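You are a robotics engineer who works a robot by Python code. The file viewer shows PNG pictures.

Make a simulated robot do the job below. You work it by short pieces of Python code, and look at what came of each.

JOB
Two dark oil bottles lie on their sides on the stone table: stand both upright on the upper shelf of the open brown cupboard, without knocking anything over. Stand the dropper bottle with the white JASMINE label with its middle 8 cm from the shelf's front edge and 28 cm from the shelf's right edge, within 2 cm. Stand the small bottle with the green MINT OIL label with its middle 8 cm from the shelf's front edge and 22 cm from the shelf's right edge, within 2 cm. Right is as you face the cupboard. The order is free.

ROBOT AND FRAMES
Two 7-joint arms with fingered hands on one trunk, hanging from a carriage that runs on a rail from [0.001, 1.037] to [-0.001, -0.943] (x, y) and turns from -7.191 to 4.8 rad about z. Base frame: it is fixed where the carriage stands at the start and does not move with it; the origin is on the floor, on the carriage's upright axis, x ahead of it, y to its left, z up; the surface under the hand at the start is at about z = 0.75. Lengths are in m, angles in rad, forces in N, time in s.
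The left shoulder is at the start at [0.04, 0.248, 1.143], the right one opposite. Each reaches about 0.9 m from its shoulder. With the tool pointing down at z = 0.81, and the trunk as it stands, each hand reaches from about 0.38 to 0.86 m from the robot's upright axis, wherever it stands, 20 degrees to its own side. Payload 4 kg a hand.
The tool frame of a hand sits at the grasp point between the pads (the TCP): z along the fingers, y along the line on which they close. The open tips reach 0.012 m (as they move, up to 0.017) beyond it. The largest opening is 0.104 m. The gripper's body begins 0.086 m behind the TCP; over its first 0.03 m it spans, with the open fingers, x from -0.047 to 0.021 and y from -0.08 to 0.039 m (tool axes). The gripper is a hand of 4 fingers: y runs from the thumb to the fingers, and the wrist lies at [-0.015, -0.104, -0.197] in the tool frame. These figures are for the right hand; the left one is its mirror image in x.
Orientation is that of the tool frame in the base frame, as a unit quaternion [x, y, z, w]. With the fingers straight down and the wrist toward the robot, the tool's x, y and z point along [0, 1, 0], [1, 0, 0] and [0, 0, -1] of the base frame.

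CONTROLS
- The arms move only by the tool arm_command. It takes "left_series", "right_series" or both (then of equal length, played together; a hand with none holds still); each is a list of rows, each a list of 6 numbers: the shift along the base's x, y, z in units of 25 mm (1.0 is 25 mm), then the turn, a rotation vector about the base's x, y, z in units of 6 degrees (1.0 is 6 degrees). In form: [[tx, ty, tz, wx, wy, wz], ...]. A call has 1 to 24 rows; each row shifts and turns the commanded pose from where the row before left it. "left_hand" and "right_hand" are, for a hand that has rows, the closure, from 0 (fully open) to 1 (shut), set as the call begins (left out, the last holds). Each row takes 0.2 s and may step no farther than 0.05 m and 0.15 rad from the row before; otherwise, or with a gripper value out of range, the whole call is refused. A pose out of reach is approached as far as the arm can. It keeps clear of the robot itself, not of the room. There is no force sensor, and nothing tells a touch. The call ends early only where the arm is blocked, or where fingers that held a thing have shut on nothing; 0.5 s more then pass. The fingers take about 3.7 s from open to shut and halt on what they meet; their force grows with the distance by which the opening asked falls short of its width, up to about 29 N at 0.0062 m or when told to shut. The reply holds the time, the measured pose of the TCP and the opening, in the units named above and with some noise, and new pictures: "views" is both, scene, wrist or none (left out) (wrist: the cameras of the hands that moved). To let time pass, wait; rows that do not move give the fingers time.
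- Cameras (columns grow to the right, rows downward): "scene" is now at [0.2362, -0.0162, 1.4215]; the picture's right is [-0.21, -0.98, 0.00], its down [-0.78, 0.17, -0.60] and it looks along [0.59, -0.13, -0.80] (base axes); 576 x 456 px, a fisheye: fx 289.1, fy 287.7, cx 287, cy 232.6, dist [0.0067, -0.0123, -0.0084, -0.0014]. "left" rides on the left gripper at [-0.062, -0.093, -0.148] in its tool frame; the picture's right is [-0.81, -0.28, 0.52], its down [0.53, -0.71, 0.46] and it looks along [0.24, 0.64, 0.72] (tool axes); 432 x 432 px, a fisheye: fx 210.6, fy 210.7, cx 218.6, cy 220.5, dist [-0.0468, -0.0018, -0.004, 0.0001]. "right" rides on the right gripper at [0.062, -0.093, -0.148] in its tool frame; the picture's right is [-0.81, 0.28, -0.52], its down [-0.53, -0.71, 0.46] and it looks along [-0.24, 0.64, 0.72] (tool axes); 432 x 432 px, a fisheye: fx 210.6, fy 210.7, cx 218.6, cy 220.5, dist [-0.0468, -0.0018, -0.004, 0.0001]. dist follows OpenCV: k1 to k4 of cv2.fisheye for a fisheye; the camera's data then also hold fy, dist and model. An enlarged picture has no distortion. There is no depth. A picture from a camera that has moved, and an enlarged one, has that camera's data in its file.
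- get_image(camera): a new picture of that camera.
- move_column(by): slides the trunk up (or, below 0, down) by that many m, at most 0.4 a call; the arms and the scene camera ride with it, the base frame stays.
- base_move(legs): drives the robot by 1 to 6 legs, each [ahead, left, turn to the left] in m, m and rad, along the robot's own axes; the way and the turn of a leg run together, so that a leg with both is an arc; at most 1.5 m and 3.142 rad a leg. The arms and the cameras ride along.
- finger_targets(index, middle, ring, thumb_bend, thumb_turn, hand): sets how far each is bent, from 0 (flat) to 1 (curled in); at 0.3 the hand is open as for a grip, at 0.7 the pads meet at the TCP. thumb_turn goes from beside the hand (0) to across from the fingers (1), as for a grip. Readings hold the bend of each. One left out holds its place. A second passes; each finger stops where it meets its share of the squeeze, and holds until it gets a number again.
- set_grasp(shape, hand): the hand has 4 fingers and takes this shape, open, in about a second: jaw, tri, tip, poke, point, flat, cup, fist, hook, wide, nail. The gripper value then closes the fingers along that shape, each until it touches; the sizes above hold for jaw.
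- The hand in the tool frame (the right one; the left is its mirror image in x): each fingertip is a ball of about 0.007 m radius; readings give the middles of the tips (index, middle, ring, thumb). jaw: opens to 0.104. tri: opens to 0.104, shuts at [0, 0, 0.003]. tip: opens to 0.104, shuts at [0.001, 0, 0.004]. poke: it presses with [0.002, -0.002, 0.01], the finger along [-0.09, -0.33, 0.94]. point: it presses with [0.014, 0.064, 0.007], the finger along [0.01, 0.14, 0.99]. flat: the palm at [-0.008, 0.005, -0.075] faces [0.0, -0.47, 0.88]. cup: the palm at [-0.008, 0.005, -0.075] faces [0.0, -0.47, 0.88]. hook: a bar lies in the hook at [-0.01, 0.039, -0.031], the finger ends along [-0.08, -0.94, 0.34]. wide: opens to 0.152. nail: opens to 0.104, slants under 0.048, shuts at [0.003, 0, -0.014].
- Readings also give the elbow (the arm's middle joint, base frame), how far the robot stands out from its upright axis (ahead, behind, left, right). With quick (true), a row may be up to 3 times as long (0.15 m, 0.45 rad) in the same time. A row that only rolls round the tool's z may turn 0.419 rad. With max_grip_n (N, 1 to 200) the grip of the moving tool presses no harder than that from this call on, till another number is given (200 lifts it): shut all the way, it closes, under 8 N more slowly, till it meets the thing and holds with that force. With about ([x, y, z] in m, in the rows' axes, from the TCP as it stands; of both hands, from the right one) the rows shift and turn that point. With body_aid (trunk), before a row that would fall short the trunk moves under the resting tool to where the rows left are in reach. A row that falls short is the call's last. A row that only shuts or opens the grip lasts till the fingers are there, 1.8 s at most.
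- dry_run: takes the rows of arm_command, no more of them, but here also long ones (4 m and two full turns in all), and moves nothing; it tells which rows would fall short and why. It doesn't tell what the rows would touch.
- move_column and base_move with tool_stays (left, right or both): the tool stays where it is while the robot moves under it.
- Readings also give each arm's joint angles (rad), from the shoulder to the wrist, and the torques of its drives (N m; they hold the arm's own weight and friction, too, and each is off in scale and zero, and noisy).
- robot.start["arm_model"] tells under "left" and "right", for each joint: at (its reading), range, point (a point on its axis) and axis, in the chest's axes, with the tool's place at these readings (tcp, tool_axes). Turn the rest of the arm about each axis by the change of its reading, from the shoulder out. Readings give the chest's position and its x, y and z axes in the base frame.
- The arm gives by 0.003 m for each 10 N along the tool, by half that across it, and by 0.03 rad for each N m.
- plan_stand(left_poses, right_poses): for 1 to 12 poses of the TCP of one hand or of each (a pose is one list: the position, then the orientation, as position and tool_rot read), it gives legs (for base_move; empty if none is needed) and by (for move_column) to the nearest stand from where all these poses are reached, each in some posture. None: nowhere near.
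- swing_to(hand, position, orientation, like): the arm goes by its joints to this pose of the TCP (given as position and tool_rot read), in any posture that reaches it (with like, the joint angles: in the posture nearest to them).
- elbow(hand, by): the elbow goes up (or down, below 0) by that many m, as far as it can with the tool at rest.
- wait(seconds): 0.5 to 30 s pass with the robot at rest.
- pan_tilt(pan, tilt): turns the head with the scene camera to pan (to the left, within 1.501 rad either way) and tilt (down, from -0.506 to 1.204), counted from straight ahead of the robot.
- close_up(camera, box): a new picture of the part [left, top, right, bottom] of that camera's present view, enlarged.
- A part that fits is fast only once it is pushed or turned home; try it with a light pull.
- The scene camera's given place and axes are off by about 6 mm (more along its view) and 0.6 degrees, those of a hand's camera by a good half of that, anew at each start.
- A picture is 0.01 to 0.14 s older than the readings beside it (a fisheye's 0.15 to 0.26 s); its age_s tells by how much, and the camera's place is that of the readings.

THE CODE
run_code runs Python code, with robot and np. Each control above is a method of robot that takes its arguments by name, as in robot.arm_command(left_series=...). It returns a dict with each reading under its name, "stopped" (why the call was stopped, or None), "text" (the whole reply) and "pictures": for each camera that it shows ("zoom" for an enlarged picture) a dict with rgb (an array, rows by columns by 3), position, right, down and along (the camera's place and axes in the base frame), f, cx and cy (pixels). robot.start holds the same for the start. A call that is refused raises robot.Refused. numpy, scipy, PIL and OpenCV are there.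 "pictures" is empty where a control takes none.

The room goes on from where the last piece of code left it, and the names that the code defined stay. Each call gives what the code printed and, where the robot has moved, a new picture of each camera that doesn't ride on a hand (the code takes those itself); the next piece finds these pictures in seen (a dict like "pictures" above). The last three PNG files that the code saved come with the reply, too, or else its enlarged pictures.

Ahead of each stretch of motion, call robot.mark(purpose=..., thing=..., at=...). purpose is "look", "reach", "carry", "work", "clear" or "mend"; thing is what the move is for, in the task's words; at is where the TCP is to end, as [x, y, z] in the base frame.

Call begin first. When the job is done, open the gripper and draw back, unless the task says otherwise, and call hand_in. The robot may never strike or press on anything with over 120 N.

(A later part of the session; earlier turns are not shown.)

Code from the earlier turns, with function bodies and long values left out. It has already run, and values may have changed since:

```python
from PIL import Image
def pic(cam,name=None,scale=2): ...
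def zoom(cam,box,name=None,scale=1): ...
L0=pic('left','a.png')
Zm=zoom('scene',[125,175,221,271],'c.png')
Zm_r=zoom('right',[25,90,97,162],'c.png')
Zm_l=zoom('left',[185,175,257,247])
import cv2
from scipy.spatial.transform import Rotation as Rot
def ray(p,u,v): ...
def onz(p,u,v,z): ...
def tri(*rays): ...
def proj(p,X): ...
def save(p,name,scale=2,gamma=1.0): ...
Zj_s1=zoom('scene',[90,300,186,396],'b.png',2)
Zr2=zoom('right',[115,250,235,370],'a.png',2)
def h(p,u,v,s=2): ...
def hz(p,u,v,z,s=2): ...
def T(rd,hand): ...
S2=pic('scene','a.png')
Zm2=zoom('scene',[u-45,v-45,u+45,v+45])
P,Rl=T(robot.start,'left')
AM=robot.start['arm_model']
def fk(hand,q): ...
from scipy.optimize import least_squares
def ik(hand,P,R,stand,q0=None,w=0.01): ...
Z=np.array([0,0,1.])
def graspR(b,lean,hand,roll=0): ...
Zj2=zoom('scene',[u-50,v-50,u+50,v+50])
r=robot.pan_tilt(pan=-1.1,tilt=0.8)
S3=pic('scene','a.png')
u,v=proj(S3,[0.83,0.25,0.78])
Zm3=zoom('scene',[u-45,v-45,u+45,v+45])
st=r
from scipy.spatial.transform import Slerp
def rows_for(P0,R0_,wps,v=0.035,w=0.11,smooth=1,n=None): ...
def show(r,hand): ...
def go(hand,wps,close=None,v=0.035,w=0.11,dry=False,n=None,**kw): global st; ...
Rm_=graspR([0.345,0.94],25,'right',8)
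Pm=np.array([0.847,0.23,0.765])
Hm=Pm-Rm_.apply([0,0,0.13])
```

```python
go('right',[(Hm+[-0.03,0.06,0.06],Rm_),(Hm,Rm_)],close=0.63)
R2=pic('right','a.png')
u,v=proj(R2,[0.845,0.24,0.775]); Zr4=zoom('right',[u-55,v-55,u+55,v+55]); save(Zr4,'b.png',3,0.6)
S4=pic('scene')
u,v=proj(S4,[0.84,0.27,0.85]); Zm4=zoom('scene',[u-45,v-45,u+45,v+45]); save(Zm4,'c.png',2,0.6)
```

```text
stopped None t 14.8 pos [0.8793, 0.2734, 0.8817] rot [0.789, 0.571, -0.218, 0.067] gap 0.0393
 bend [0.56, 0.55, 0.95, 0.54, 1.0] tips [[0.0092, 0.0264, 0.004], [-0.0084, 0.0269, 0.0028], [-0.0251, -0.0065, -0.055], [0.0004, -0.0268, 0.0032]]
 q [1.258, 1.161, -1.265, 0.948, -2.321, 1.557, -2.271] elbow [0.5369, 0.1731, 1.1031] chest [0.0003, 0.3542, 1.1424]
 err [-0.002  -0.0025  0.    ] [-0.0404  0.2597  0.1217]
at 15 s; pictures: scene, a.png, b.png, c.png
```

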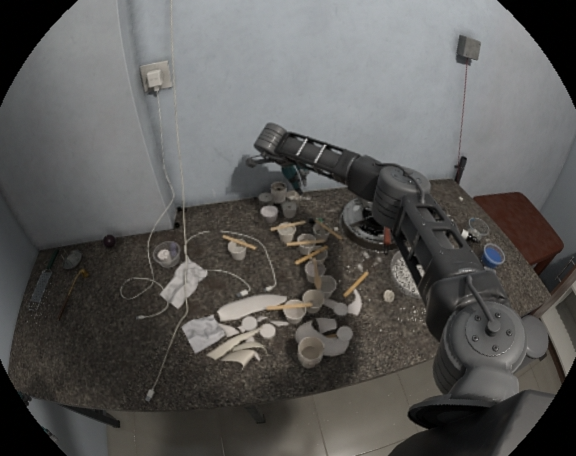

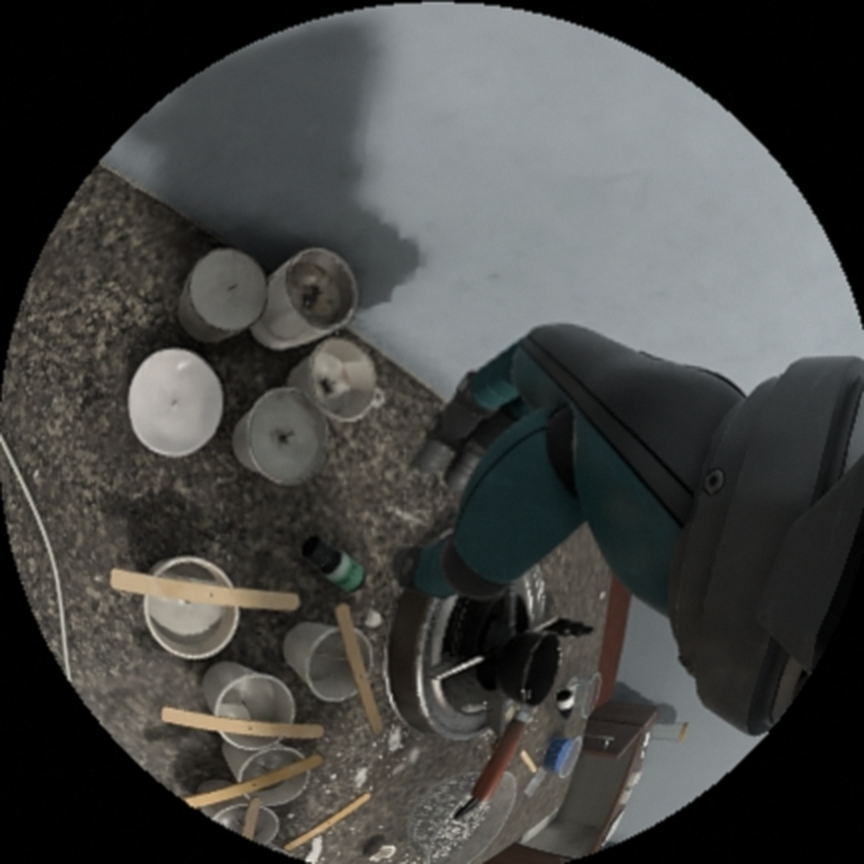

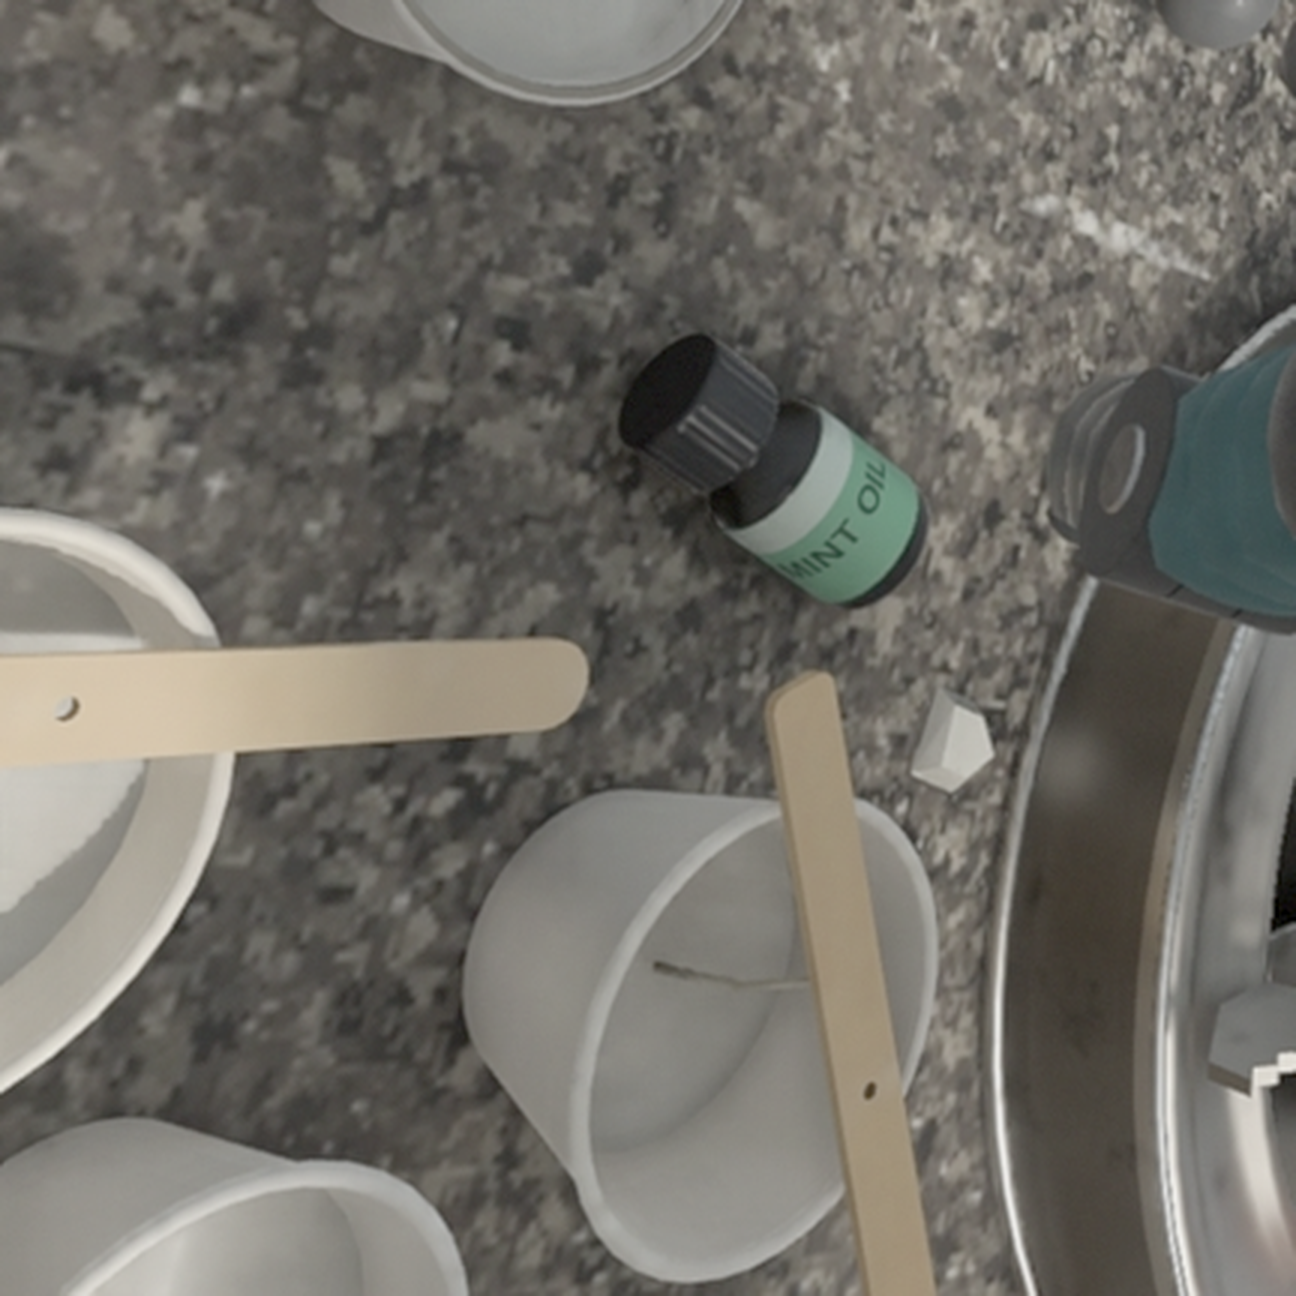

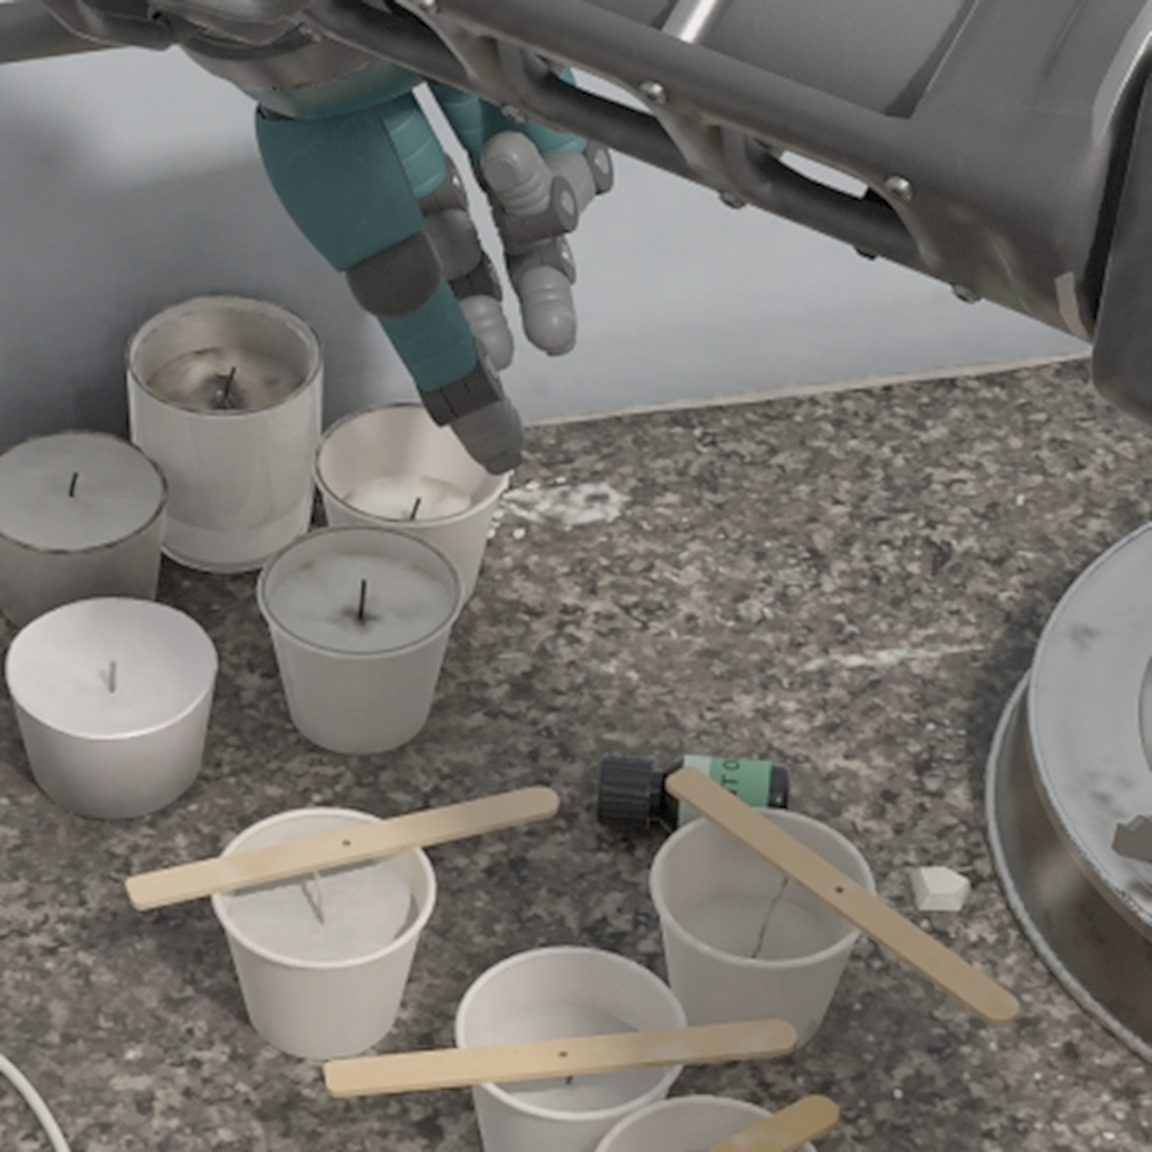

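```python
Zh=zoom('right',[185,180,305,300]); save(Zh,'a.png',3,0.55)
print('stick1 end',tri(h(Zr4,802,675,3),h(Zm4,674,773)))
print('stick2 end',tri(h(Zr4,588,678,3),h(Zm4,559,800)))
print('stick2 hole',tri(h(Zr4,66,708,3),h(Zm4,346,843)))
print('stick1 hole',tri(h(Zr4,870,1091,3),h(Zm4,839,889)))
print('cap top',tri(h(Zr4,668,390,3),h(Zm4,603,793)))
print('O',tri(h(Zr4,868,503,3),h(Zm4,730,764),h(Zm_l,421,345)))
print('streak',tri(h(Zr4,1205,274,3),h(Zm4,985,647)))
for z in (0.763,0.766):
    print(z,'top',hz(Zr4,668,390,z,3),'sides',[hz(Zr4,u,v,z,3) for u,v in [(815,402),(712,520),(918,492),(828,603),(706,334),(627,445)]])
print('rim',[hz(Zr4,u,v,0.8,3) for u,v in [(395,0),(575,107),(740,0)]])
```

```text
stick1 end (array([0.8269, 0.2417, 0.7938]), array([0.0002, 0.0002]))
stick2 end (array([0.8237, 0.2732, 0.7932]), array([0.0001, 0.0001]))
stick2 hole (array([0.8164, 0.3306, 0.7959]), array([0.0004, 0.0004]))
stick1 hole (array([0.7773, 0.2124, 0.7937]), array([0.0005, 0.0005]))
cap top (array([0.8593, 0.2504, 0.7579]), array([0.0001, 0.0001]))
O (array([0.8491, 0.2187, 0.7701]), array([0.0005, 0.0018, 0.0021]))
streak (array([0.9077, 0.1236, 0.7456]), array([0.0016, 0.0016]))
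0.763 top [0.859  0.2539 0.763 ] sides [array([0.8624, 0.2278, 0.763 ]), array([0.8429, 0.2404, 0.763 ]), array([0.8528, 0.2031, 0.763 ]), array([0.8342, 0.2155, 0.763 ]), array([0.8679, 0.2503, 0.763 ]), array([0.8506, 0.2578, 0.763 ])]
0.766 top [0.8589 0.2558 0.766 ] sides [array([0.8622, 0.2301, 0.766 ]), array([0.843 , 0.2426, 0.766 ]), array([0.8527, 0.2057, 0.766 ]), array([0.8344, 0.218 , 0.766 ]), array([0.8677, 0.2523, 0.766 ]), array([0.8506, 0.2597, 0.766 ])]
rim [array([0.8903, 0.3259, 0.8   ]), array([0.8858, 0.3015, 0.8   ]), array([0.9057, 0.2843, 0.8   ])]
at 15 s; pictures: a.png
```

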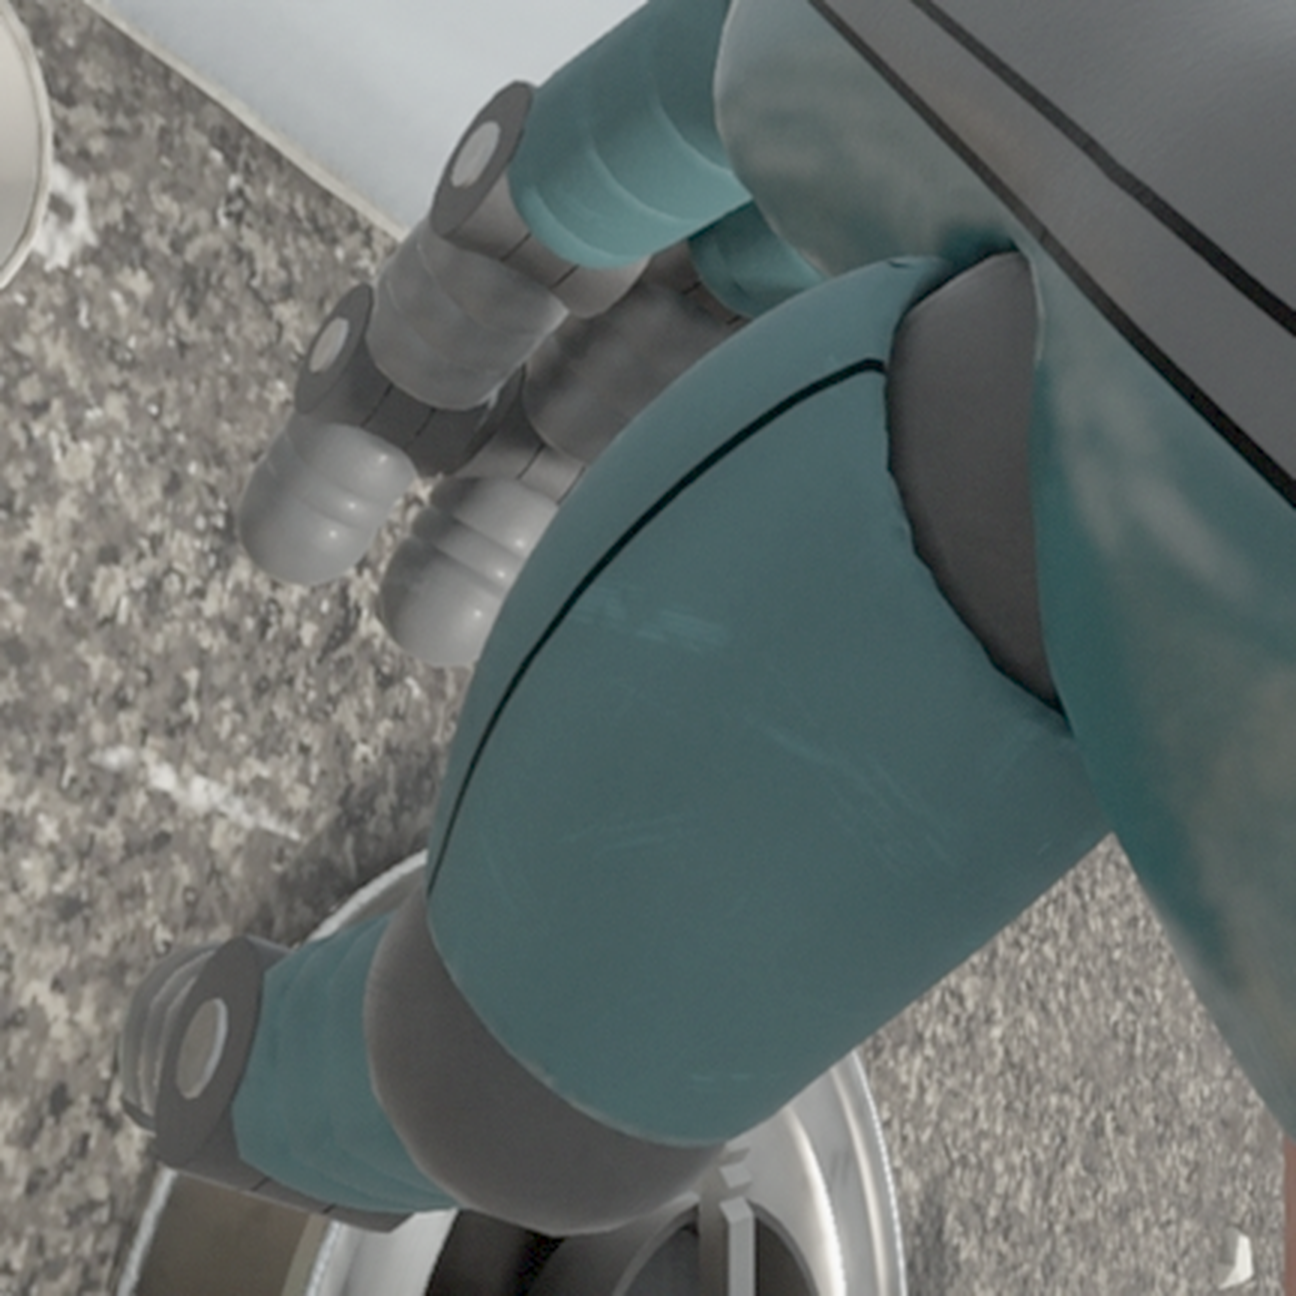

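```python
def projN(p,X):
    X=np.array(X)-p['position']; c=X@np.array([p['right'],p['down'],p['along']]).T
    return np.stack([p['cx']+p['f']*c[...,0]/c[...,2],p['cy']+p.get('fy',p['f'])*c[...,1]/c[...,2]],-1)
def ortho(p,c,z,half=0.15,res=0.0005):
    n=int(2*half/res); g=(np.arange(n)-n/2)*res
    X=np.stack(np.broadcast_arrays(c[0]-g[:,None],c[1]-g[None,:],z),-1)
    uv=projN(p,X).astype(np.float32)
    im=cv2.remap(p['rgb'],uv[...,0],uv[...,1],cv2.INTER_CUBIC)
    H,W=p['rgb'].shape[:2]; ok=(uv[...,0]>1)&(uv[...,0]<W-2)&(uv[...,1]>1)&(uv[...,1]<H-2)
    return im,X,uv,ok
def match(pa,pb,c,z=0.75,thr=0.72,mx=25):
    A,X,ua,oa=ortho(pa,c,z);B,_,ub,ob=ortho(pb,c,z)
    def hp(a):
        g=cv2.cvtColor(a,cv2.COLOR_RGB2GRAY).astype(np.float32); g=np.log(g+10); return cv2.GaussianBlur(g,(0,0),1.2)-cv2.GaussianBlur(g,(0,0),6)
    A=hp(A);B=hp(B);out=[];k=20;s=30
    for i in range(k+s,A.shape[0]-k-s,25):
        for j in range(k+s,A.shape[1]-k-s,25):
            if not(oa[i-k:i+k+1,j-k:j+k+1].all() and ob[i-k-10:i+k+11,j-k-10:j+k+11].all()): continue
            m=cv2.matchTemplate(B[i-k-s:i+k+s+1,j-k-s:j+k+s+1],A[i-k:i+k+1,j-k:j+k+1],cv2.TM_CCOEFF_NORMED)
            a,b=np.unravel_index(m.argmax(),m.shape); m2=m.copy(); m2[max(0,a-5):a+6,max(0,b-5):b+6]=-1
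            if m.max()>thr and m2.max()<0.55: out.append((ua[i,j],ub[i+a-s,j+b-s],(a-s,b-s)))
    if len(out)>mx: out=[out[i] for i in np.linspace(0,len(out)-1,mx).astype(int)]
    print(len(out),np.median([o[2] for o in out],0)*0.5 if out else None)
    return out
TM=[]
def addm(ca,pa,cb,pb,c):
    for a,b,_ in match(pa,pb,c): TM.append(((ca,pa,a),(cb,pb,b)))
addm('right',Zr4,'scene',Zm4,(0.87,0.22)); addm('right',Zr4,'scene',Zm,(0.87,0.22)); addm('right',Zr4,'left',Zm_l,(0.87,0.22)); addm('left',Zm_l,'scene',Zm2,(0.87,0.2)); addm('scene',Zm,'scene',Zm4,(0.87,0.2))
addm('right',Zr2,'scene',Zj_s1,(0.6,-0.26)); addm('right',Zr2,'scene',Zj2,(0.6,-0.26))
u,v=proj(S4,[0.64,-0.31,0.76]); Zj4=zoom('scene',[u-38,v-38,u+38,v+38]); addm('right',Zr2,'scene',Zj4,(0.6,-0.26)); addm('scene',Zj2,'scene',Zj4,(0.65,-0.3))
def px(u,v,s=2): return np.array([(u+0.5)/s-0.5,(v+0.5)/s-0.5])
FP=[[('right',Zr4,px(66,708,3)),('scene',Zm4,px(346,843)),('right',Zm_r,px(433,863,3))],
    [('right',Zr4,px(870,1091,3)),('scene',Zm4,px(839,889)),('left',Zm_l,px(494,548)),('scene',Zm,px(585,668)),('right',Zm_r,px(621,1061,3))]]
P,R=T(st,'right'); tp=P+R.apply(st['right_fingertips'])
P_,R_=T(robot.start,'left'); tl=P_+R_.apply(robot.start['left_fingertips'])
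KP=[('right',Zh,px(305,515,3),tp[0]),('right',Zh,px(448,598,3),tp[1]),('scene',Zm4,px(487,342),tp[0]),('scene',Zm4,px(549,327),tp[1]),('left',Zm_l,px(312,443),tl[0]),('left',Zm_l,px(163,548),tl[1])]
CAL={k:np.zeros(6) for k in ('scene','left','right')}
def cor(cam,p,cal=None):
    c=(cal or CAL)[cam]; M=np.array([p['right'],p['down'],p['along']]).T
    M2=M@Rot.from_rotvec(c[3:]).as_matrix(); q=dict(p); q['position']=np.array(p['position'])+M@c[:3]
    q['right'],q['down'],q['along']=M2.T; return q
def ba():
    def f(x):
        cal={'scene':x[:6],'left':x[6:12],'right':x[12:18]}; zt=x[18]; cache={}
        def C(c,p):
            if id(p) not in cache: cache[id(p)]=cor(c,p,cal)
            return cache[id(p)]
        r=[]
        for (ca,pa,a),(cb,pb,b) in TM: r+=list((onz(C(ca,pa),*a,zt)-onz(C(cb,pb),*b,zt))[:2]/0.002)
        for ob in FP:
            rs=[ray(C(c,p),*a) for c,p,a in ob]; X,_=tri(*rs)
            for o,d in rs: r+=list(np.cross(X-o,d)/0.001)
        for c,p,a,X in KP:
            o,d=ray(C(c,p),*a); r+=list(np.cross(X-o,d)/0.001)
        r+=list(x[:3]/0.005)+list(x[3:6]/0.008)+list(x[6:9]/0.003)+list(x[9:12]/0.005)+list(x[12:15]/0.003)+list(x[15:18]/0.005)
        return np.array(r)
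    x0=np.r_[CAL['scene'],CAL['left'],CAL['right'],0.75]
    s=least_squares(f,x0,loss='soft_l1',x_scale=0.003)
    CAL.update({'scene':s.x[:6],'left':s.x[6:12],'right':s.x[12:18]})
    print(CAL,s.x[18],'rms',np.sqrt(np.mean(f(x0)**2)),np.sqrt(np.mean(s.fun**2)),'sd z',np.sqrt(np.linalg.inv(s.jac.T@s.jac)[18,18])); print(s.fun[-18-3*len(KP):-18].round(1)); return s.x[18]
ZT=ba()
cZr4=cor('right',Zr4);cZm4=cor('scene',Zm4)
print('stick1 end',tri(h(cZr4,802,675,3),h(cZm4,674,773)))
print('stick2 end',tri(h(cZr4,588,678,3),h(cZm4,559,800)))
print('cap top',tri(h(cZr4,668,390,3),h(cZm4,603,793)))
save(Zj4,'a.png',2,0.7)
```

```text
25 [0.  2.5]
25 [-3.  -0.5]
25 [5.  1.5]
25 [-5. -2.]
25 [3.  3.5]
25 [-2.  5.]
25 [3.5 4. ]
13 [4.5 5.5]
25 [0.5 1. ]
{'scene': array([ 0.0005,  0.0055,  0.0038,  0.0021,  0.0021, -0.0031]), 'left': array([-0.0001, -0.0006,  0.001 ,  0.0011,  0.0024,  0.0005]), 'right': array([-0.0004,  0.0024, -0.0035, -0.0083,  0.0066, -0.0015])} 0.7503882651714915 rms 1.7474648406534334 0.6065664091580745 sd z 0.0007174657192367477
[-0.8  0.4 -0.8 -0.4  0.6 -0.9  1.  -3.4  2.5  1.6 -0.9  2.4 -0.1  0.
 -0.1 -0.2  0.2 -0.1]
stick1 end (array([0.8213, 0.2409, 0.7947]), array([0.0004, 0.0004]))
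stick2 end (array([0.8182, 0.2722, 0.7936]), array([0.0004, 0.0004]))
cap top (array([0.8539, 0.2492, 0.7586]), array([0.0004, 0.0004]))
at 15 s; pictures: a.png
```

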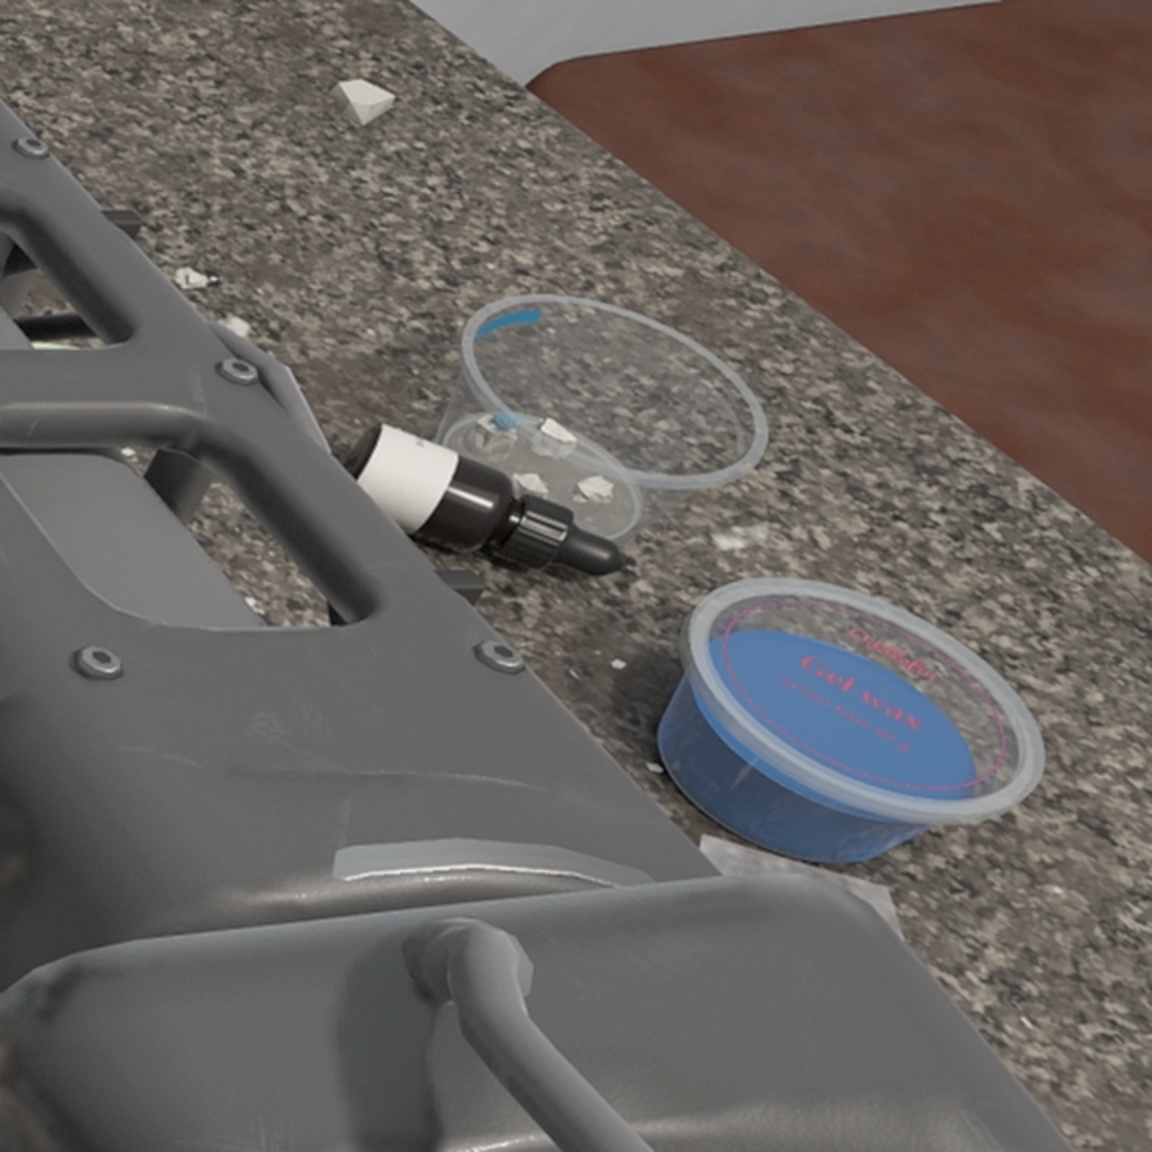

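```python
print('local z',np.median([tri(ray(cor(a[0],a[1]),*a[2]),ray(cor(b[0],b[1]),*b[2]))[0][2] for a,b in TM[:25]]))
cZh=cor('right',Zh); P,R=T(st,'right')
def toolx(p,u,v,x,s=3):
    o,d=h(p,u,v,s); o=R.inv().apply(o-P); d=R.inv().apply(d); return o+d*(x-o[0])/d[0]
print('IP',toolx(cZh,202,1047,0.0105),'DIP',toolx(cZh,328,345,0.016),'PIP',toolx(cZh,476,153,0.016))
x,e=tri(h(cZh,560,1030,3),h(cZm4,394,272)); print('MCP',R.inv().apply(x-P),e,'r',24/cZm4['f']*((x-cZm4['position'])@cZm4['along']))
x,e=tri(h(cZh,310,1080,3),h(cZm4,463,393)); print('IPc',R.inv().apply(x-P),e)
print('thumb tip proj',proj(cZm4,tp[3])*2,proj(cZh,tp[3])*3,proj(cZm4,tp[0])*2,proj(cZm4,tp[1])*2)
for z in (0.7595,):
    pts=[hz(cZr4,u,v,z,3) for u,v in [(815,402),(712,520),(918,492),(828,603),(706,334),(627,445)]]
    print(pts, hz(cZr4,668,390,z,3), hz(cZm4,788,797,z),hz(cZm4,603,793,z),hz(cZm4,655,793,z),hz(cZm4,680,793,z))
print('rim',[hz(cZr4,u,v,0.795,3) for u,v in [(395,0),(575,107),(740,0)]],[hz(cZm4,u,v,0.795) for u,v in [(258,592),(464,590),(360,653),(360,527)]])
```

```text
local z 0.7503447733920285
IP [ 0.0105 -0.0402 -0.0222] DIP [ 0.016   0.0369 -0.0068] PIP [ 0.016   0.0489 -0.0277]
MCP [ 0.0031 -0.0437 -0.0556] [0.0001 0.0001] r 0.011200615382052172
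IPc [ 0.001  -0.0375 -0.0188] [0.0008 0.0008]
thumb tip proj [505.5683 442.9767] [ 207.7257 1023.8479] [498.085  353.5255] [559.9606 328.5528]
[array([0.8573, 0.2224, 0.7595]), array([0.8374, 0.2355, 0.7595]), array([0.8473, 0.1968, 0.7595]), array([0.8283, 0.2098, 0.7595]), array([0.8631, 0.2456, 0.7595]), array([0.8454, 0.2534, 0.7595])] [0.854  0.2493 0.7595] [0.8416 0.2011 0.7595] [0.8527 0.2499 0.7595] [0.85   0.2361 0.7595] [0.8487 0.2294 0.7595]
rim [array([0.8871, 0.3227, 0.795 ]), array([0.8823, 0.2973, 0.795 ]), array([0.9029, 0.2793, 0.795 ])] [array([0.9118, 0.3337, 0.795 ]), array([0.9019, 0.2785, 0.795 ]), array([0.8819, 0.3115, 0.795 ]), array([0.9337, 0.3009, 0.795 ])]
at 15 s; pictures: none, as the robot has not moved
```

```python
print('ring PIP',toolx(cZm4,601,165,-0.036,2),'ring DIP',toolx(cZm4,566,208,-0.034,2),'ring tip',toolx(cZm4,510,163,-0.0251,2))
P_,R_=T(robot.start,'left')
def toolxs(p,u,v,x,s,P,R):
    o,d=h(p,u,v,s); o=R.inv().apply(o-P); d=R.inv().apply(d); return o+d*(x-o[0])/d[0]
cZm_l=cor('left',Zm_l); cL0=cor('left',L0)
print('open PIP',toolxs(cZm_l,176,236,-0.015,2,P_,R_),'DIP',toolxs(cZm_l,305,342,-0.014,2,P_,R_),'IP',toolxs(cor('right',Zr2),620,260,0.0105,2,*T(robot.start,'right')))
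x,e=tri(h(cor('scene',Zm2),588,410),h(cor('scene',Zm),368,432),h(cL0,345,347)); print('knuckle',R_.inv().apply(x-P_),e)
for nm,rs in dict(PIP=[h(cor('scene',Zm2),621,530),h(cZm_l,176,236),h(cor('scene',Zm),445,523)],DIP=[h(cor('scene',Zm2),632,605),h(cZm_l,305,342),h(cor('scene',Zm),482,573)]).items():
    x,e=tri(*rs); print(nm,R_.inv().apply(x-P_),e)
def chain(pts,rs,n=6):
    out=[]
    for i in range(len(pts)-1):
        for t in np.linspace(0,1,n): out.append(np.r_[np.array(pts[i])*(1-t)+np.array(pts[i+1])*t,rs[i]*(1-t)+rs[i+1]*t])
    return out
def handmodel(yf,yt,shape='tri',xi=None):
    def fing(x,x0): return chain([(x,yf,0.004),((2*x+x0)/3,np.interp(yf,[0.007,0.0264,0.0575],[0.021,0.037,0.06]),np.interp(yf,[0.007,0.0264,0.0575],[-0.003,-0.007,-0.011])),((x+2*x0)/3,np.interp(yf,[0.007,0.0264,0.0575],[0.039,0.049,0.06]),np.interp(yf,[0.007,0.0264,0.0575],[-0.021,-0.026,-0.032])),(x0,0.036,-0.062)],[0.007,0.008,0.009,0.011])
    def curl(x): return chain([(x+0.003,-0.0065,-0.055),(x+0.002,-0.004,-0.038),(x,0.014,-0.026),(x,0.032,-0.062)],[0.007,0.008,0.009,0.011])
    ip=np.interp(yt,[-0.06,-0.0268,-0.008],[-0.056,-0.0395,-0.028])
    d={'thumb':chain([(0,yt,0.003),(0.001,ip,-0.0215),(0.003,np.interp(yt,[-0.06,-0.0268,-0.008],[-0.047,-0.044,-0.04]),-0.0556),(0.006,-0.03,-0.095)],[0.0075,0.0105,0.012,0.018],10)}
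    d['index']=fing(xi if xi is not None else (0.009 if shape=='tri' else 0.001),0.008)
    d['middle']=fing(-0.0085,-0.01) if shape=='tri' else curl(-0.011)
    d['ring']=curl(-0.028)
    d['palm']=sum([chain([(x,0.03,-0.07),(x,-0.04,-0.11)],[0.015,0.018]) for x in (0.005,-0.013,-0.031)],[])
    d['wrist']=chain([(-0.015,-0.05,-0.125),(-0.015,-0.104,-0.197)],[0.035,0.06])+[np.array([0.062,-0.093,-0.148,0.02])]
    return {k:np.array(v) for k,v in d.items()}
def overlay(p,name,s,spheres=None,lines=None,gamma=0.6):
    a=(255*(p['rgb']/255.)**gamma).astype(np.uint8); a=cv2.resize(a,None,fx=s,fy=s,interpolation=cv2.INTER_CUBIC)
    if spheres is not None:
        for sp in spheres:
            dep=(sp[:3]-p['position'])@p['along']
            if dep<0.04: continue
            uv=(proj(p,sp[:3])+0.5)*s-0.5; cv2.circle(a,tuple(int(round(k)) for k in uv),int(sp[3]*p['f']/dep*s),(255,255,0),1)
    for L in lines or []:
        uv=np.array([(proj(p,x)+0.5)*s-0.5 for x in L]).round().astype(np.int32); cv2.polylines(a,[uv],False,(255,0,0),1)
    Image.fromarray(a).save(name)
def circ(c,ax,r,n=40):
    ax=np.array(ax,float);ax/=np.linalg.norm(ax); e1=np.cross(ax,[0.3,0.1,0.9]);e1/=np.linalg.norm(e1);e2=np.cross(ax,e1);t=np.linspace(0,2*np.pi,n)
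    return np.array(c)+r*(np.cos(t)[:,None]*e1+np.sin(t)[:,None]*e2)
MP=[(0,0.010),(0.004,0.0116),(0.028,0.0116),(0.036,0.0095),(0.050,0.0095)]
def bl(B,b,prof): return [circ(B+b*s_,b,r_) for s_,r_ in prof]
bm=np.array([0.325,0.9457,0]); Bm=np.array([0.854,0.2506,0.7616])-0.05*bm
hm=np.vstack([v for k,v in handmodel(0.0264,-0.0268).items() if k!='wrist']); W=np.c_[P+R.apply(hm[:,:3]),hm[:,3]]
overlay(cZr4,'a.png',2,None,bl(Bm,bm,MP)); overlay(cZm4,'b.png',2,W,bl(Bm,bm,MP)); overlay(cZh,'c.png',2,W[:66:2])
```

```text
ring PIP [-0.036   0.0207 -0.0386] ring DIP [-0.034  -0.018  -0.0468] ring tip [-0.0251 -0.0158 -0.061 ]
open PIP [-0.015   0.0483 -0.0325] DIP [-0.014   0.0542 -0.0105] IP [ 0.0105 -0.0548 -0.0212]
knuckle [-0.0197  0.0274 -0.0781] [0.0005 0.0005 0.0001]
PIP [-0.0189  0.0375 -0.0411] [0.0005 0.0004 0.0004]
DIP [-0.0218  0.0321 -0.0303] [0.0008 0.001  0.0007]
at 15 s; pictures: a.png, b.png, c.png
```

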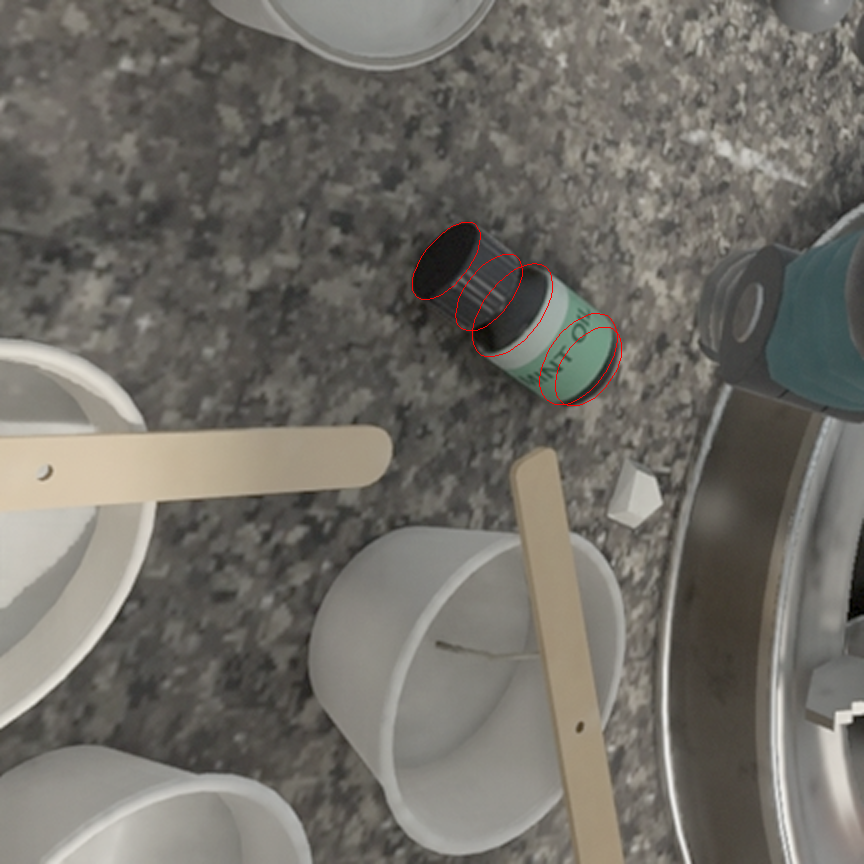

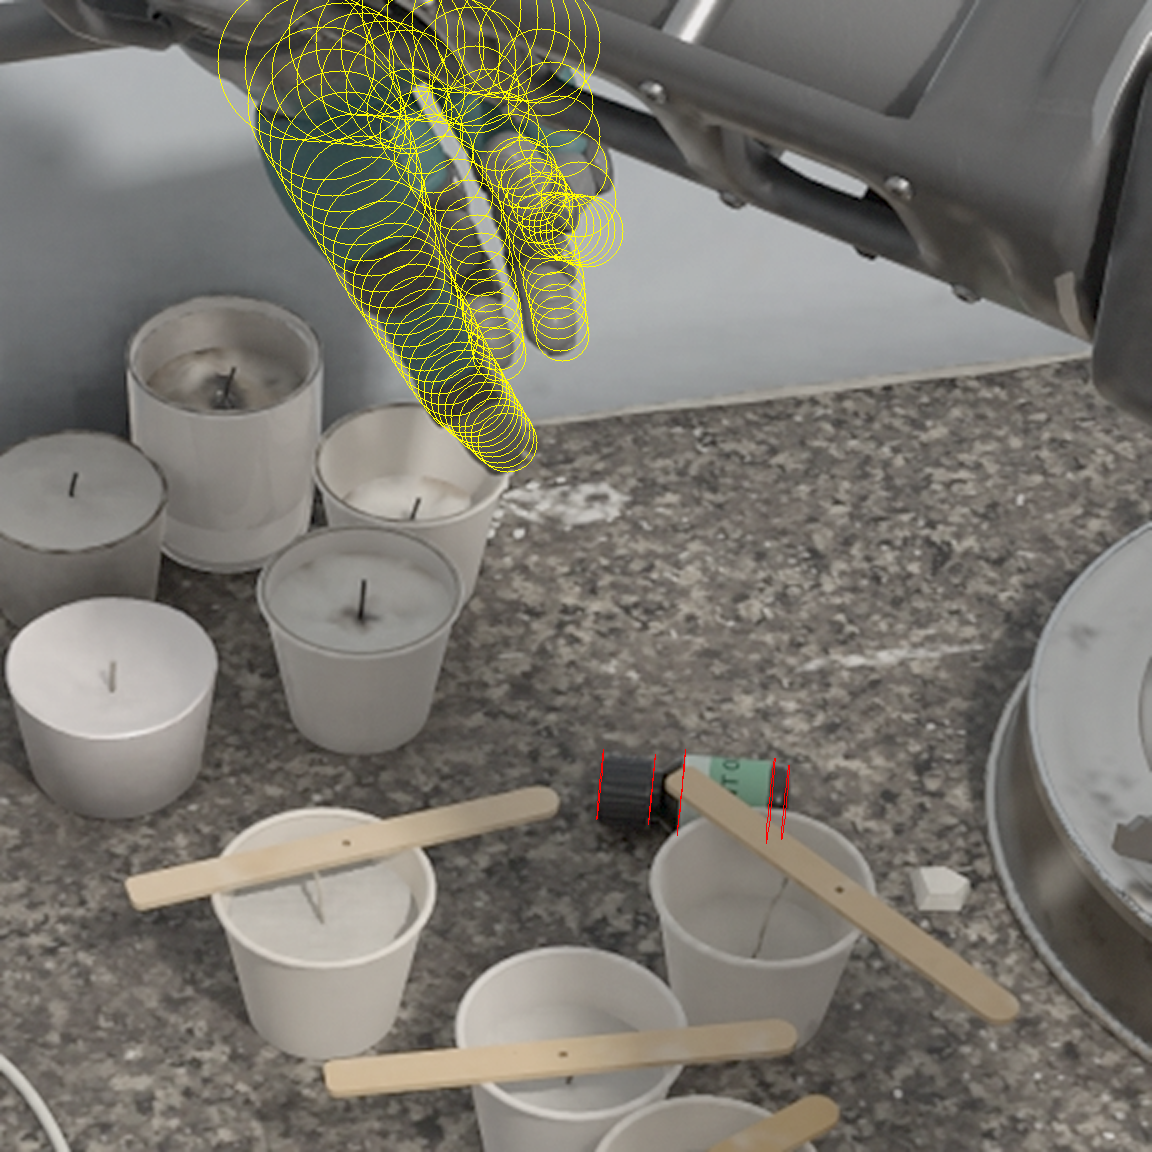

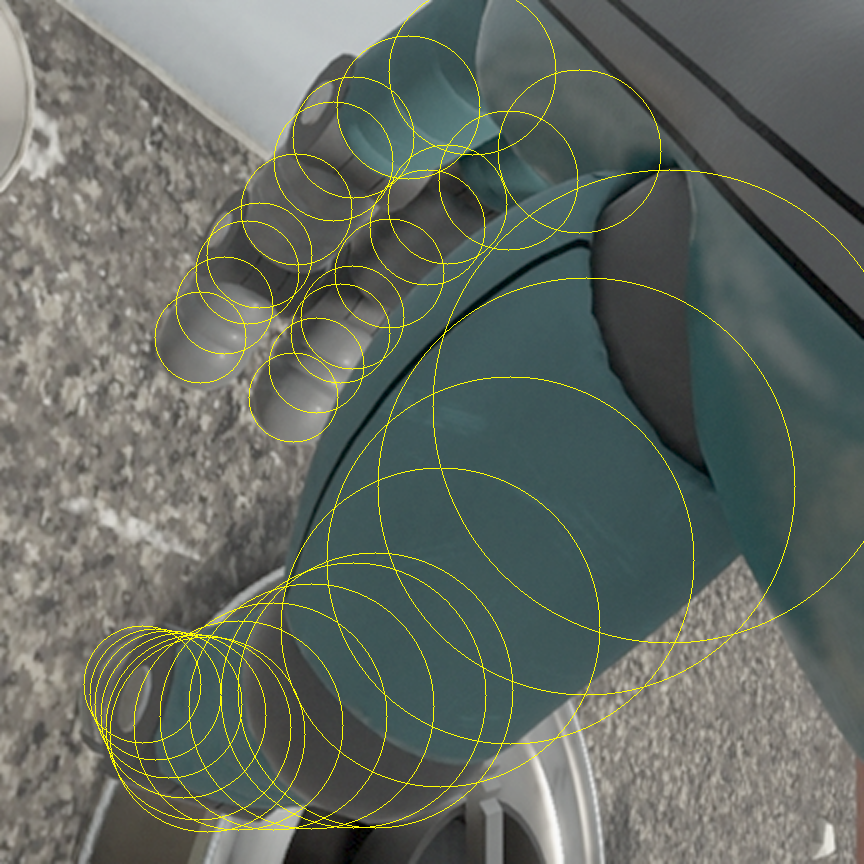

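```python
_hm=handmodel
def handmodel(yf,yt,shape='tri',xi=None):
    d=_hm(yf,yt,shape,xi)
    def curl(x): return np.array(chain([(x+0.003,-0.0065,-0.055),(x+0.002,0.0,-0.038),(x,0.025,-0.030),(x,0.032,-0.066)],[0.007,0.009,0.0105,0.011]))
    d['ring']=curl(-0.028)
    if shape!='tri': d['middle']=curl(-0.011)+[0,0,0.004,0]
    d['thumb'][-10:,3]=np.linspace(0.013,0.021,10)
    return d
def stickpts(e,hole,round_):
    e=np.array(e);d=np.array(hole)-e;d[2]=0;d/=np.linalg.norm(d);n=np.cross(d,Z);o=[]
    for t in np.arange(0,0.06,0.001):
        w=0.005 if t>round_ else 0.005-round_+np.sqrt(max(round_**2-(round_-t)**2,0))
        for k in (-1,0,1): o.append(e+d*t+n*w*k)
    return np.array(o)
e1=hz(cZr4,802,673,0.795,3);e2=hz(cZr4,589,678,0.795,3)
OB={'s1':stickpts(e1,hz(cZr4,870,1091,0.795,3),0.002),'s2':stickpts(e2,hz(cZr4,66,708,0.795,3),0.005),
    'candle':circ([0.908,0.306,0.796],Z,0.028,80),'candle2':circ([0.960,0.279,0.796],Z,0.028,80),'cup':circ([0.773,0.228,0.793],Z,0.029,80),'tall':circ([0.985,0.33,0.83],Z,0.03,80)}
def clear(hm,P,R,OB,zt=0.75,mirror=False):
    A=np.vstack(list(hm.values())).copy()
    if mirror: A[:,0]*=-1
    W=P+R.apply(A[:,:3]); out={k:(np.linalg.norm(W[:,None]-v[None],axis=2)-A[:,3:4]).min() for k,v in OB.items()}
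    out['table']=(W[:,2]-A[:,3]).min()-zt
    return out
def fmt(c): return ' '.join(f'{k}:{v*1000:.1f}' for k,v in c.items())
nm_=np.cross(bm,Z)
def mintpose(s,lean,roll,yt,dh,ct=0.003,yaw=0):
    R=Rot.from_euler('z',yaw,degrees=True)*graspR(bm,lean,'right',roll)
    c=np.array([0,yt+0.0075+0.0116+ct,0.0035])
    return Bm+bm*s+Z*dh-R.apply(c),R
for shape,s,roll,dh in (('tri',0.019,8,0.003),('tri',0.035,8,0.003),('tip',0.024,14,0.002),('tip',0.043,14,0.002)):
  for yt in (-0.023,-0.035):
    for lean in (30,35,40,45):
      P,R=mintpose(s,lean,roll,yt,dh); print(shape,s,yt,lean,fmt(clear(handmodel(yt+0.046,yt,shape),P,R,OB)))
```

```text
tri 0.019 -0.023 30 s1:-7.9 s2:9.9 candle:25.7 candle2:34.4 cup:7.8 tall:78.1 table:-0.6
tri 0.019 -0.023 35 s1:-5.5 s2:6.1 candle:19.3 candle2:30.6 cup:9.0 tall:74.4 table:-1.2
tri 0.019 -0.023 40 s1:-3.1 s2:2.3 candle:12.8 candle2:27.2 cup:10.3 tall:71.3 table:-1.8
tri 0.019 -0.023 45 s1:-0.6 s2:-1.5 candle:6.5 candle2:24.1 cup:11.6 tall:69.1 table:-2.4
tri 0.019 -0.035 30 s1:-6.7 s2:13.1 candle:26.6 candle2:27.0 cup:12.2 tall:73.1 table:-0.6
tri 0.019 -0.035 35 s1:-4.6 s2:9.9 candle:20.1 candle2:22.7 cup:13.4 tall:69.2 table:-1.2
tri 0.019 -0.035 40 s1:-2.3 s2:6.4 candle:13.1 candle2:18.8 cup:14.5 tall:66.0 table:-1.8
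tri 0.019 -0.035 45 s1:0.1 s2:3.3 candle:6.1 candle2:14.7 cup:15.7 tall:63.2 table:-2.4
tri 0.035 -0.023 30 s1:5.8 s2:-1.2 candle:13.3 candle2:23.6 cup:19.3 tall:64.5 table:-0.6
tri 0.035 -0.023 35 s1:7.8 s2:-3.9 candle:7.6 candle2:20.8 cup:20.7 tall:61.0 table:-1.2
tri 0.035 -0.023 40 s1:9.6 s2:-6.2 candle:1.9 candle2:17.9 cup:22.1 tall:58.4 table:-1.8
tri 0.035 -0.023 45 s1:11.3 s2:-7.5 candle:-3.7 candle2:15.8 cup:23.4 tall:56.6 table:-2.4
tri 0.035 -0.035 30 s1:6.7 s2:3.4 candle:15.2 candle2:15.8 cup:22.9 tall:58.8 table:-0.6
tri 0.035 -0.035 35 s1:8.6 s2:1.7 candle:9.2 candle2:11.6 cup:24.2 tall:55.2 table:-1.2
tri 0.035 -0.035 40 s1:10.5 s2:0.4 candle:3.1 candle2:8.0 cup:25.4 tall:52.5 table:-1.8
tri 0.035 -0.035 45 s1:12.2 s2:-0.3 candle:-3.0 candle2:5.4 cup:26.5 tall:50.6 table:-2.4
tip 0.024 -0.023 30 s1:-5.0 s2:9.3 candle:19.2 candle2:26.1 cup:13.1 tall:71.8 table:-0.1
tip 0.024 -0.023 35 s1:-2.9 s2:6.2 candle:12.8 candle2:22.8 cup:14.1 tall:68.5 table:-0.1
tip 0.024 -0.023 40 s1:-0.9 s2:3.1 candle:6.4 candle2:19.3 cup:15.1 tall:65.8 table:-0.2
tip 0.024 -0.023 45 s1:1.2 s2:-0.3 candle:0.1 candle2:16.5 cup:16.2 tall:63.8 table:-0.2
tip 0.024 -0.035 30 s1:-2.4 s2:13.2 candle:20.4 candle2:18.6 cup:17.3 tall:66.9 table:-0.1
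tip 0.024 -0.035 35 s1:-0.8 s2:10.4 candle:13.5 candle2:14.3 cup:18.2 tall:62.9 table:-0.1
tip 0.024 -0.035 40 s1:1.0 s2:7.8 candle:6.5 candle2:10.1 cup:19.1 tall:59.8 table:-0.2
tip 0.024 -0.035 45 s1:2.9 s2:5.3 candle:-0.4 candle2:6.7 cup:20.0 tall:57.7 table:-0.7
tip 0.043 -0.023 30 s1:12.7 s2:-1.6 candle:4.8 candle2:14.2 cup:27.1 tall:55.7 table:-0.1
tip 0.043 -0.023 35 s1:14.2 s2:-2.7 candle:-0.8 candle2:11.5 cup:28.3 tall:52.8 table:-0.1
tip 0.043 -0.023 40 s1:15.6 s2:-3.4 candle:-6.5 candle2:9.8 cup:29.3 tall:50.9 table:-0.2
tip 0.043 -0.023 45 s1:16.9 s2:-3.5 candle:-9.1 candle2:9.0 cup:30.3 tall:50.1 table:-0.2
tip 0.043 -0.035 30 s1:13.8 s2:4.0 candle:7.2 candle2:4.7 cup:30.1 tall:50.7 table:-0.1
tip 0.043 -0.035 35 s1:15.3 s2:3.3 candle:1.3 candle2:1.4 cup:31.0 tall:47.3 table:-0.1
tip 0.043 -0.035 40 s1:16.7 s2:2.9 candle:-4.6 candle2:-0.6 cup:31.8 tall:44.8 table:-0.2
tip 0.043 -0.035 45 s1:17.9 s2:3.0 candle:-10.5 candle2:-2.4 cup:32.5 tall:43.5 table:-0.7
at 15 s; pictures: none, as the robot has not moved
```

```python
for s in (0.033,0.035):
 for roll,dh in ((6,0.002),(10,0.0035)):
  for yaw in (0,-6):
    for lean in (18,22,26):
      yt=-0.0225
      P,R=mintpose(s,lean,roll,yt,dh,ct=-0.0005,yaw=yaw); print(s,roll,yaw,lean,fmt(clear(handmodel(-yt,yt,'tri'),P,R,OB)))
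```

```text
0.033 6 0 18 s1:-0.1 s2:6.4 candle:27.7 candle2:31.9 cup:16.0 tall:76.5 table:0.6
0.033 6 0 22 s1:1.6 s2:4.3 candle:23.7 candle2:29.3 cup:17.2 tall:72.6 table:0.0
0.033 6 0 26 s1:3.3 s2:2.2 candle:19.7 candle2:26.7 cup:18.4 tall:68.9 table:-0.5
0.033 6 -6 18 s1:2.9 s2:5.1 candle:32.8 candle2:34.8 cup:19.0 tall:79.3 table:0.6
0.033 6 -6 22 s1:4.6 s2:3.3 candle:28.9 candle2:31.7 cup:20.3 tall:75.0 table:0.0
0.033 6 -6 26 s1:6.3 s2:1.5 candle:24.1 candle2:28.3 cup:21.6 tall:71.0 table:-0.5
0.033 10 0 18 s1:-0.8 s2:9.2 candle:27.7 candle2:30.0 cup:17.3 tall:74.6 table:0.3
0.033 10 0 22 s1:0.9 s2:7.4 candle:23.7 candle2:27.1 cup:18.3 tall:70.7 table:-0.3
0.033 10 0 26 s1:2.5 s2:5.4 candle:19.4 candle2:24.2 cup:19.3 tall:67.0 table:-0.8
0.033 10 -6 18 s1:2.3 s2:8.1 candle:33.3 candle2:33.1 cup:20.1 tall:77.9 table:0.3
0.033 10 -6 22 s1:3.9 s2:6.4 candle:29.0 candle2:29.6 cup:21.3 tall:73.6 table:-0.3
0.033 10 -6 26 s1:5.4 s2:4.8 candle:24.1 candle2:26.3 cup:22.5 tall:69.7 table:-0.8
0.035 6 0 18 s1:1.7 s2:4.9 candle:26.0 candle2:30.4 cup:17.4 tall:74.8 table:0.6
0.035 6 0 22 s1:3.4 s2:2.9 candle:21.9 candle2:27.8 cup:18.7 tall:70.9 table:0.0
0.035 6 0 26 s1:5.1 s2:1.0 candle:17.9 candle2:25.3 cup:19.8 tall:67.2 table:-0.5
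0.035 6 -6 18 s1:4.7 s2:3.8 candle:31.0 candle2:33.2 cup:20.5 tall:77.5 table:0.6
0.035 6 -6 22 s1:6.5 s2:2.0 candle:27.1 candle2:30.2 cup:21.8 tall:73.2 table:0.0
0.035 6 -6 26 s1:8.2 s2:0.4 candle:22.7 candle2:26.9 cup:23.1 tall:69.3 table:-0.5
0.035 10 0 18 s1:1.2 s2:7.8 candle:25.9 candle2:28.3 cup:18.7 tall:72.8 table:0.3
0.035 10 0 22 s1:2.8 s2:6.0 candle:21.9 candle2:25.7 cup:19.7 tall:68.9 table:-0.3
0.035 10 0 26 s1:4.4 s2:4.1 candle:17.9 candle2:22.8 cup:20.8 tall:65.3 table:-0.8
0.035 10 -6 18 s1:4.2 s2:6.7 candle:31.5 candle2:31.5 cup:21.5 tall:76.1 table:0.3
0.035 10 -6 22 s1:5.7 s2:5.1 candle:27.5 candle2:28.1 cup:22.8 tall:71.8 table:-0.3
0.035 10 -6 26 s1:7.2 s2:3.6 candle:22.7 candle2:24.7 cup:23.9 tall:67.9 table:-0.8
at 15 s; pictures: none, as the robot has not moved
```

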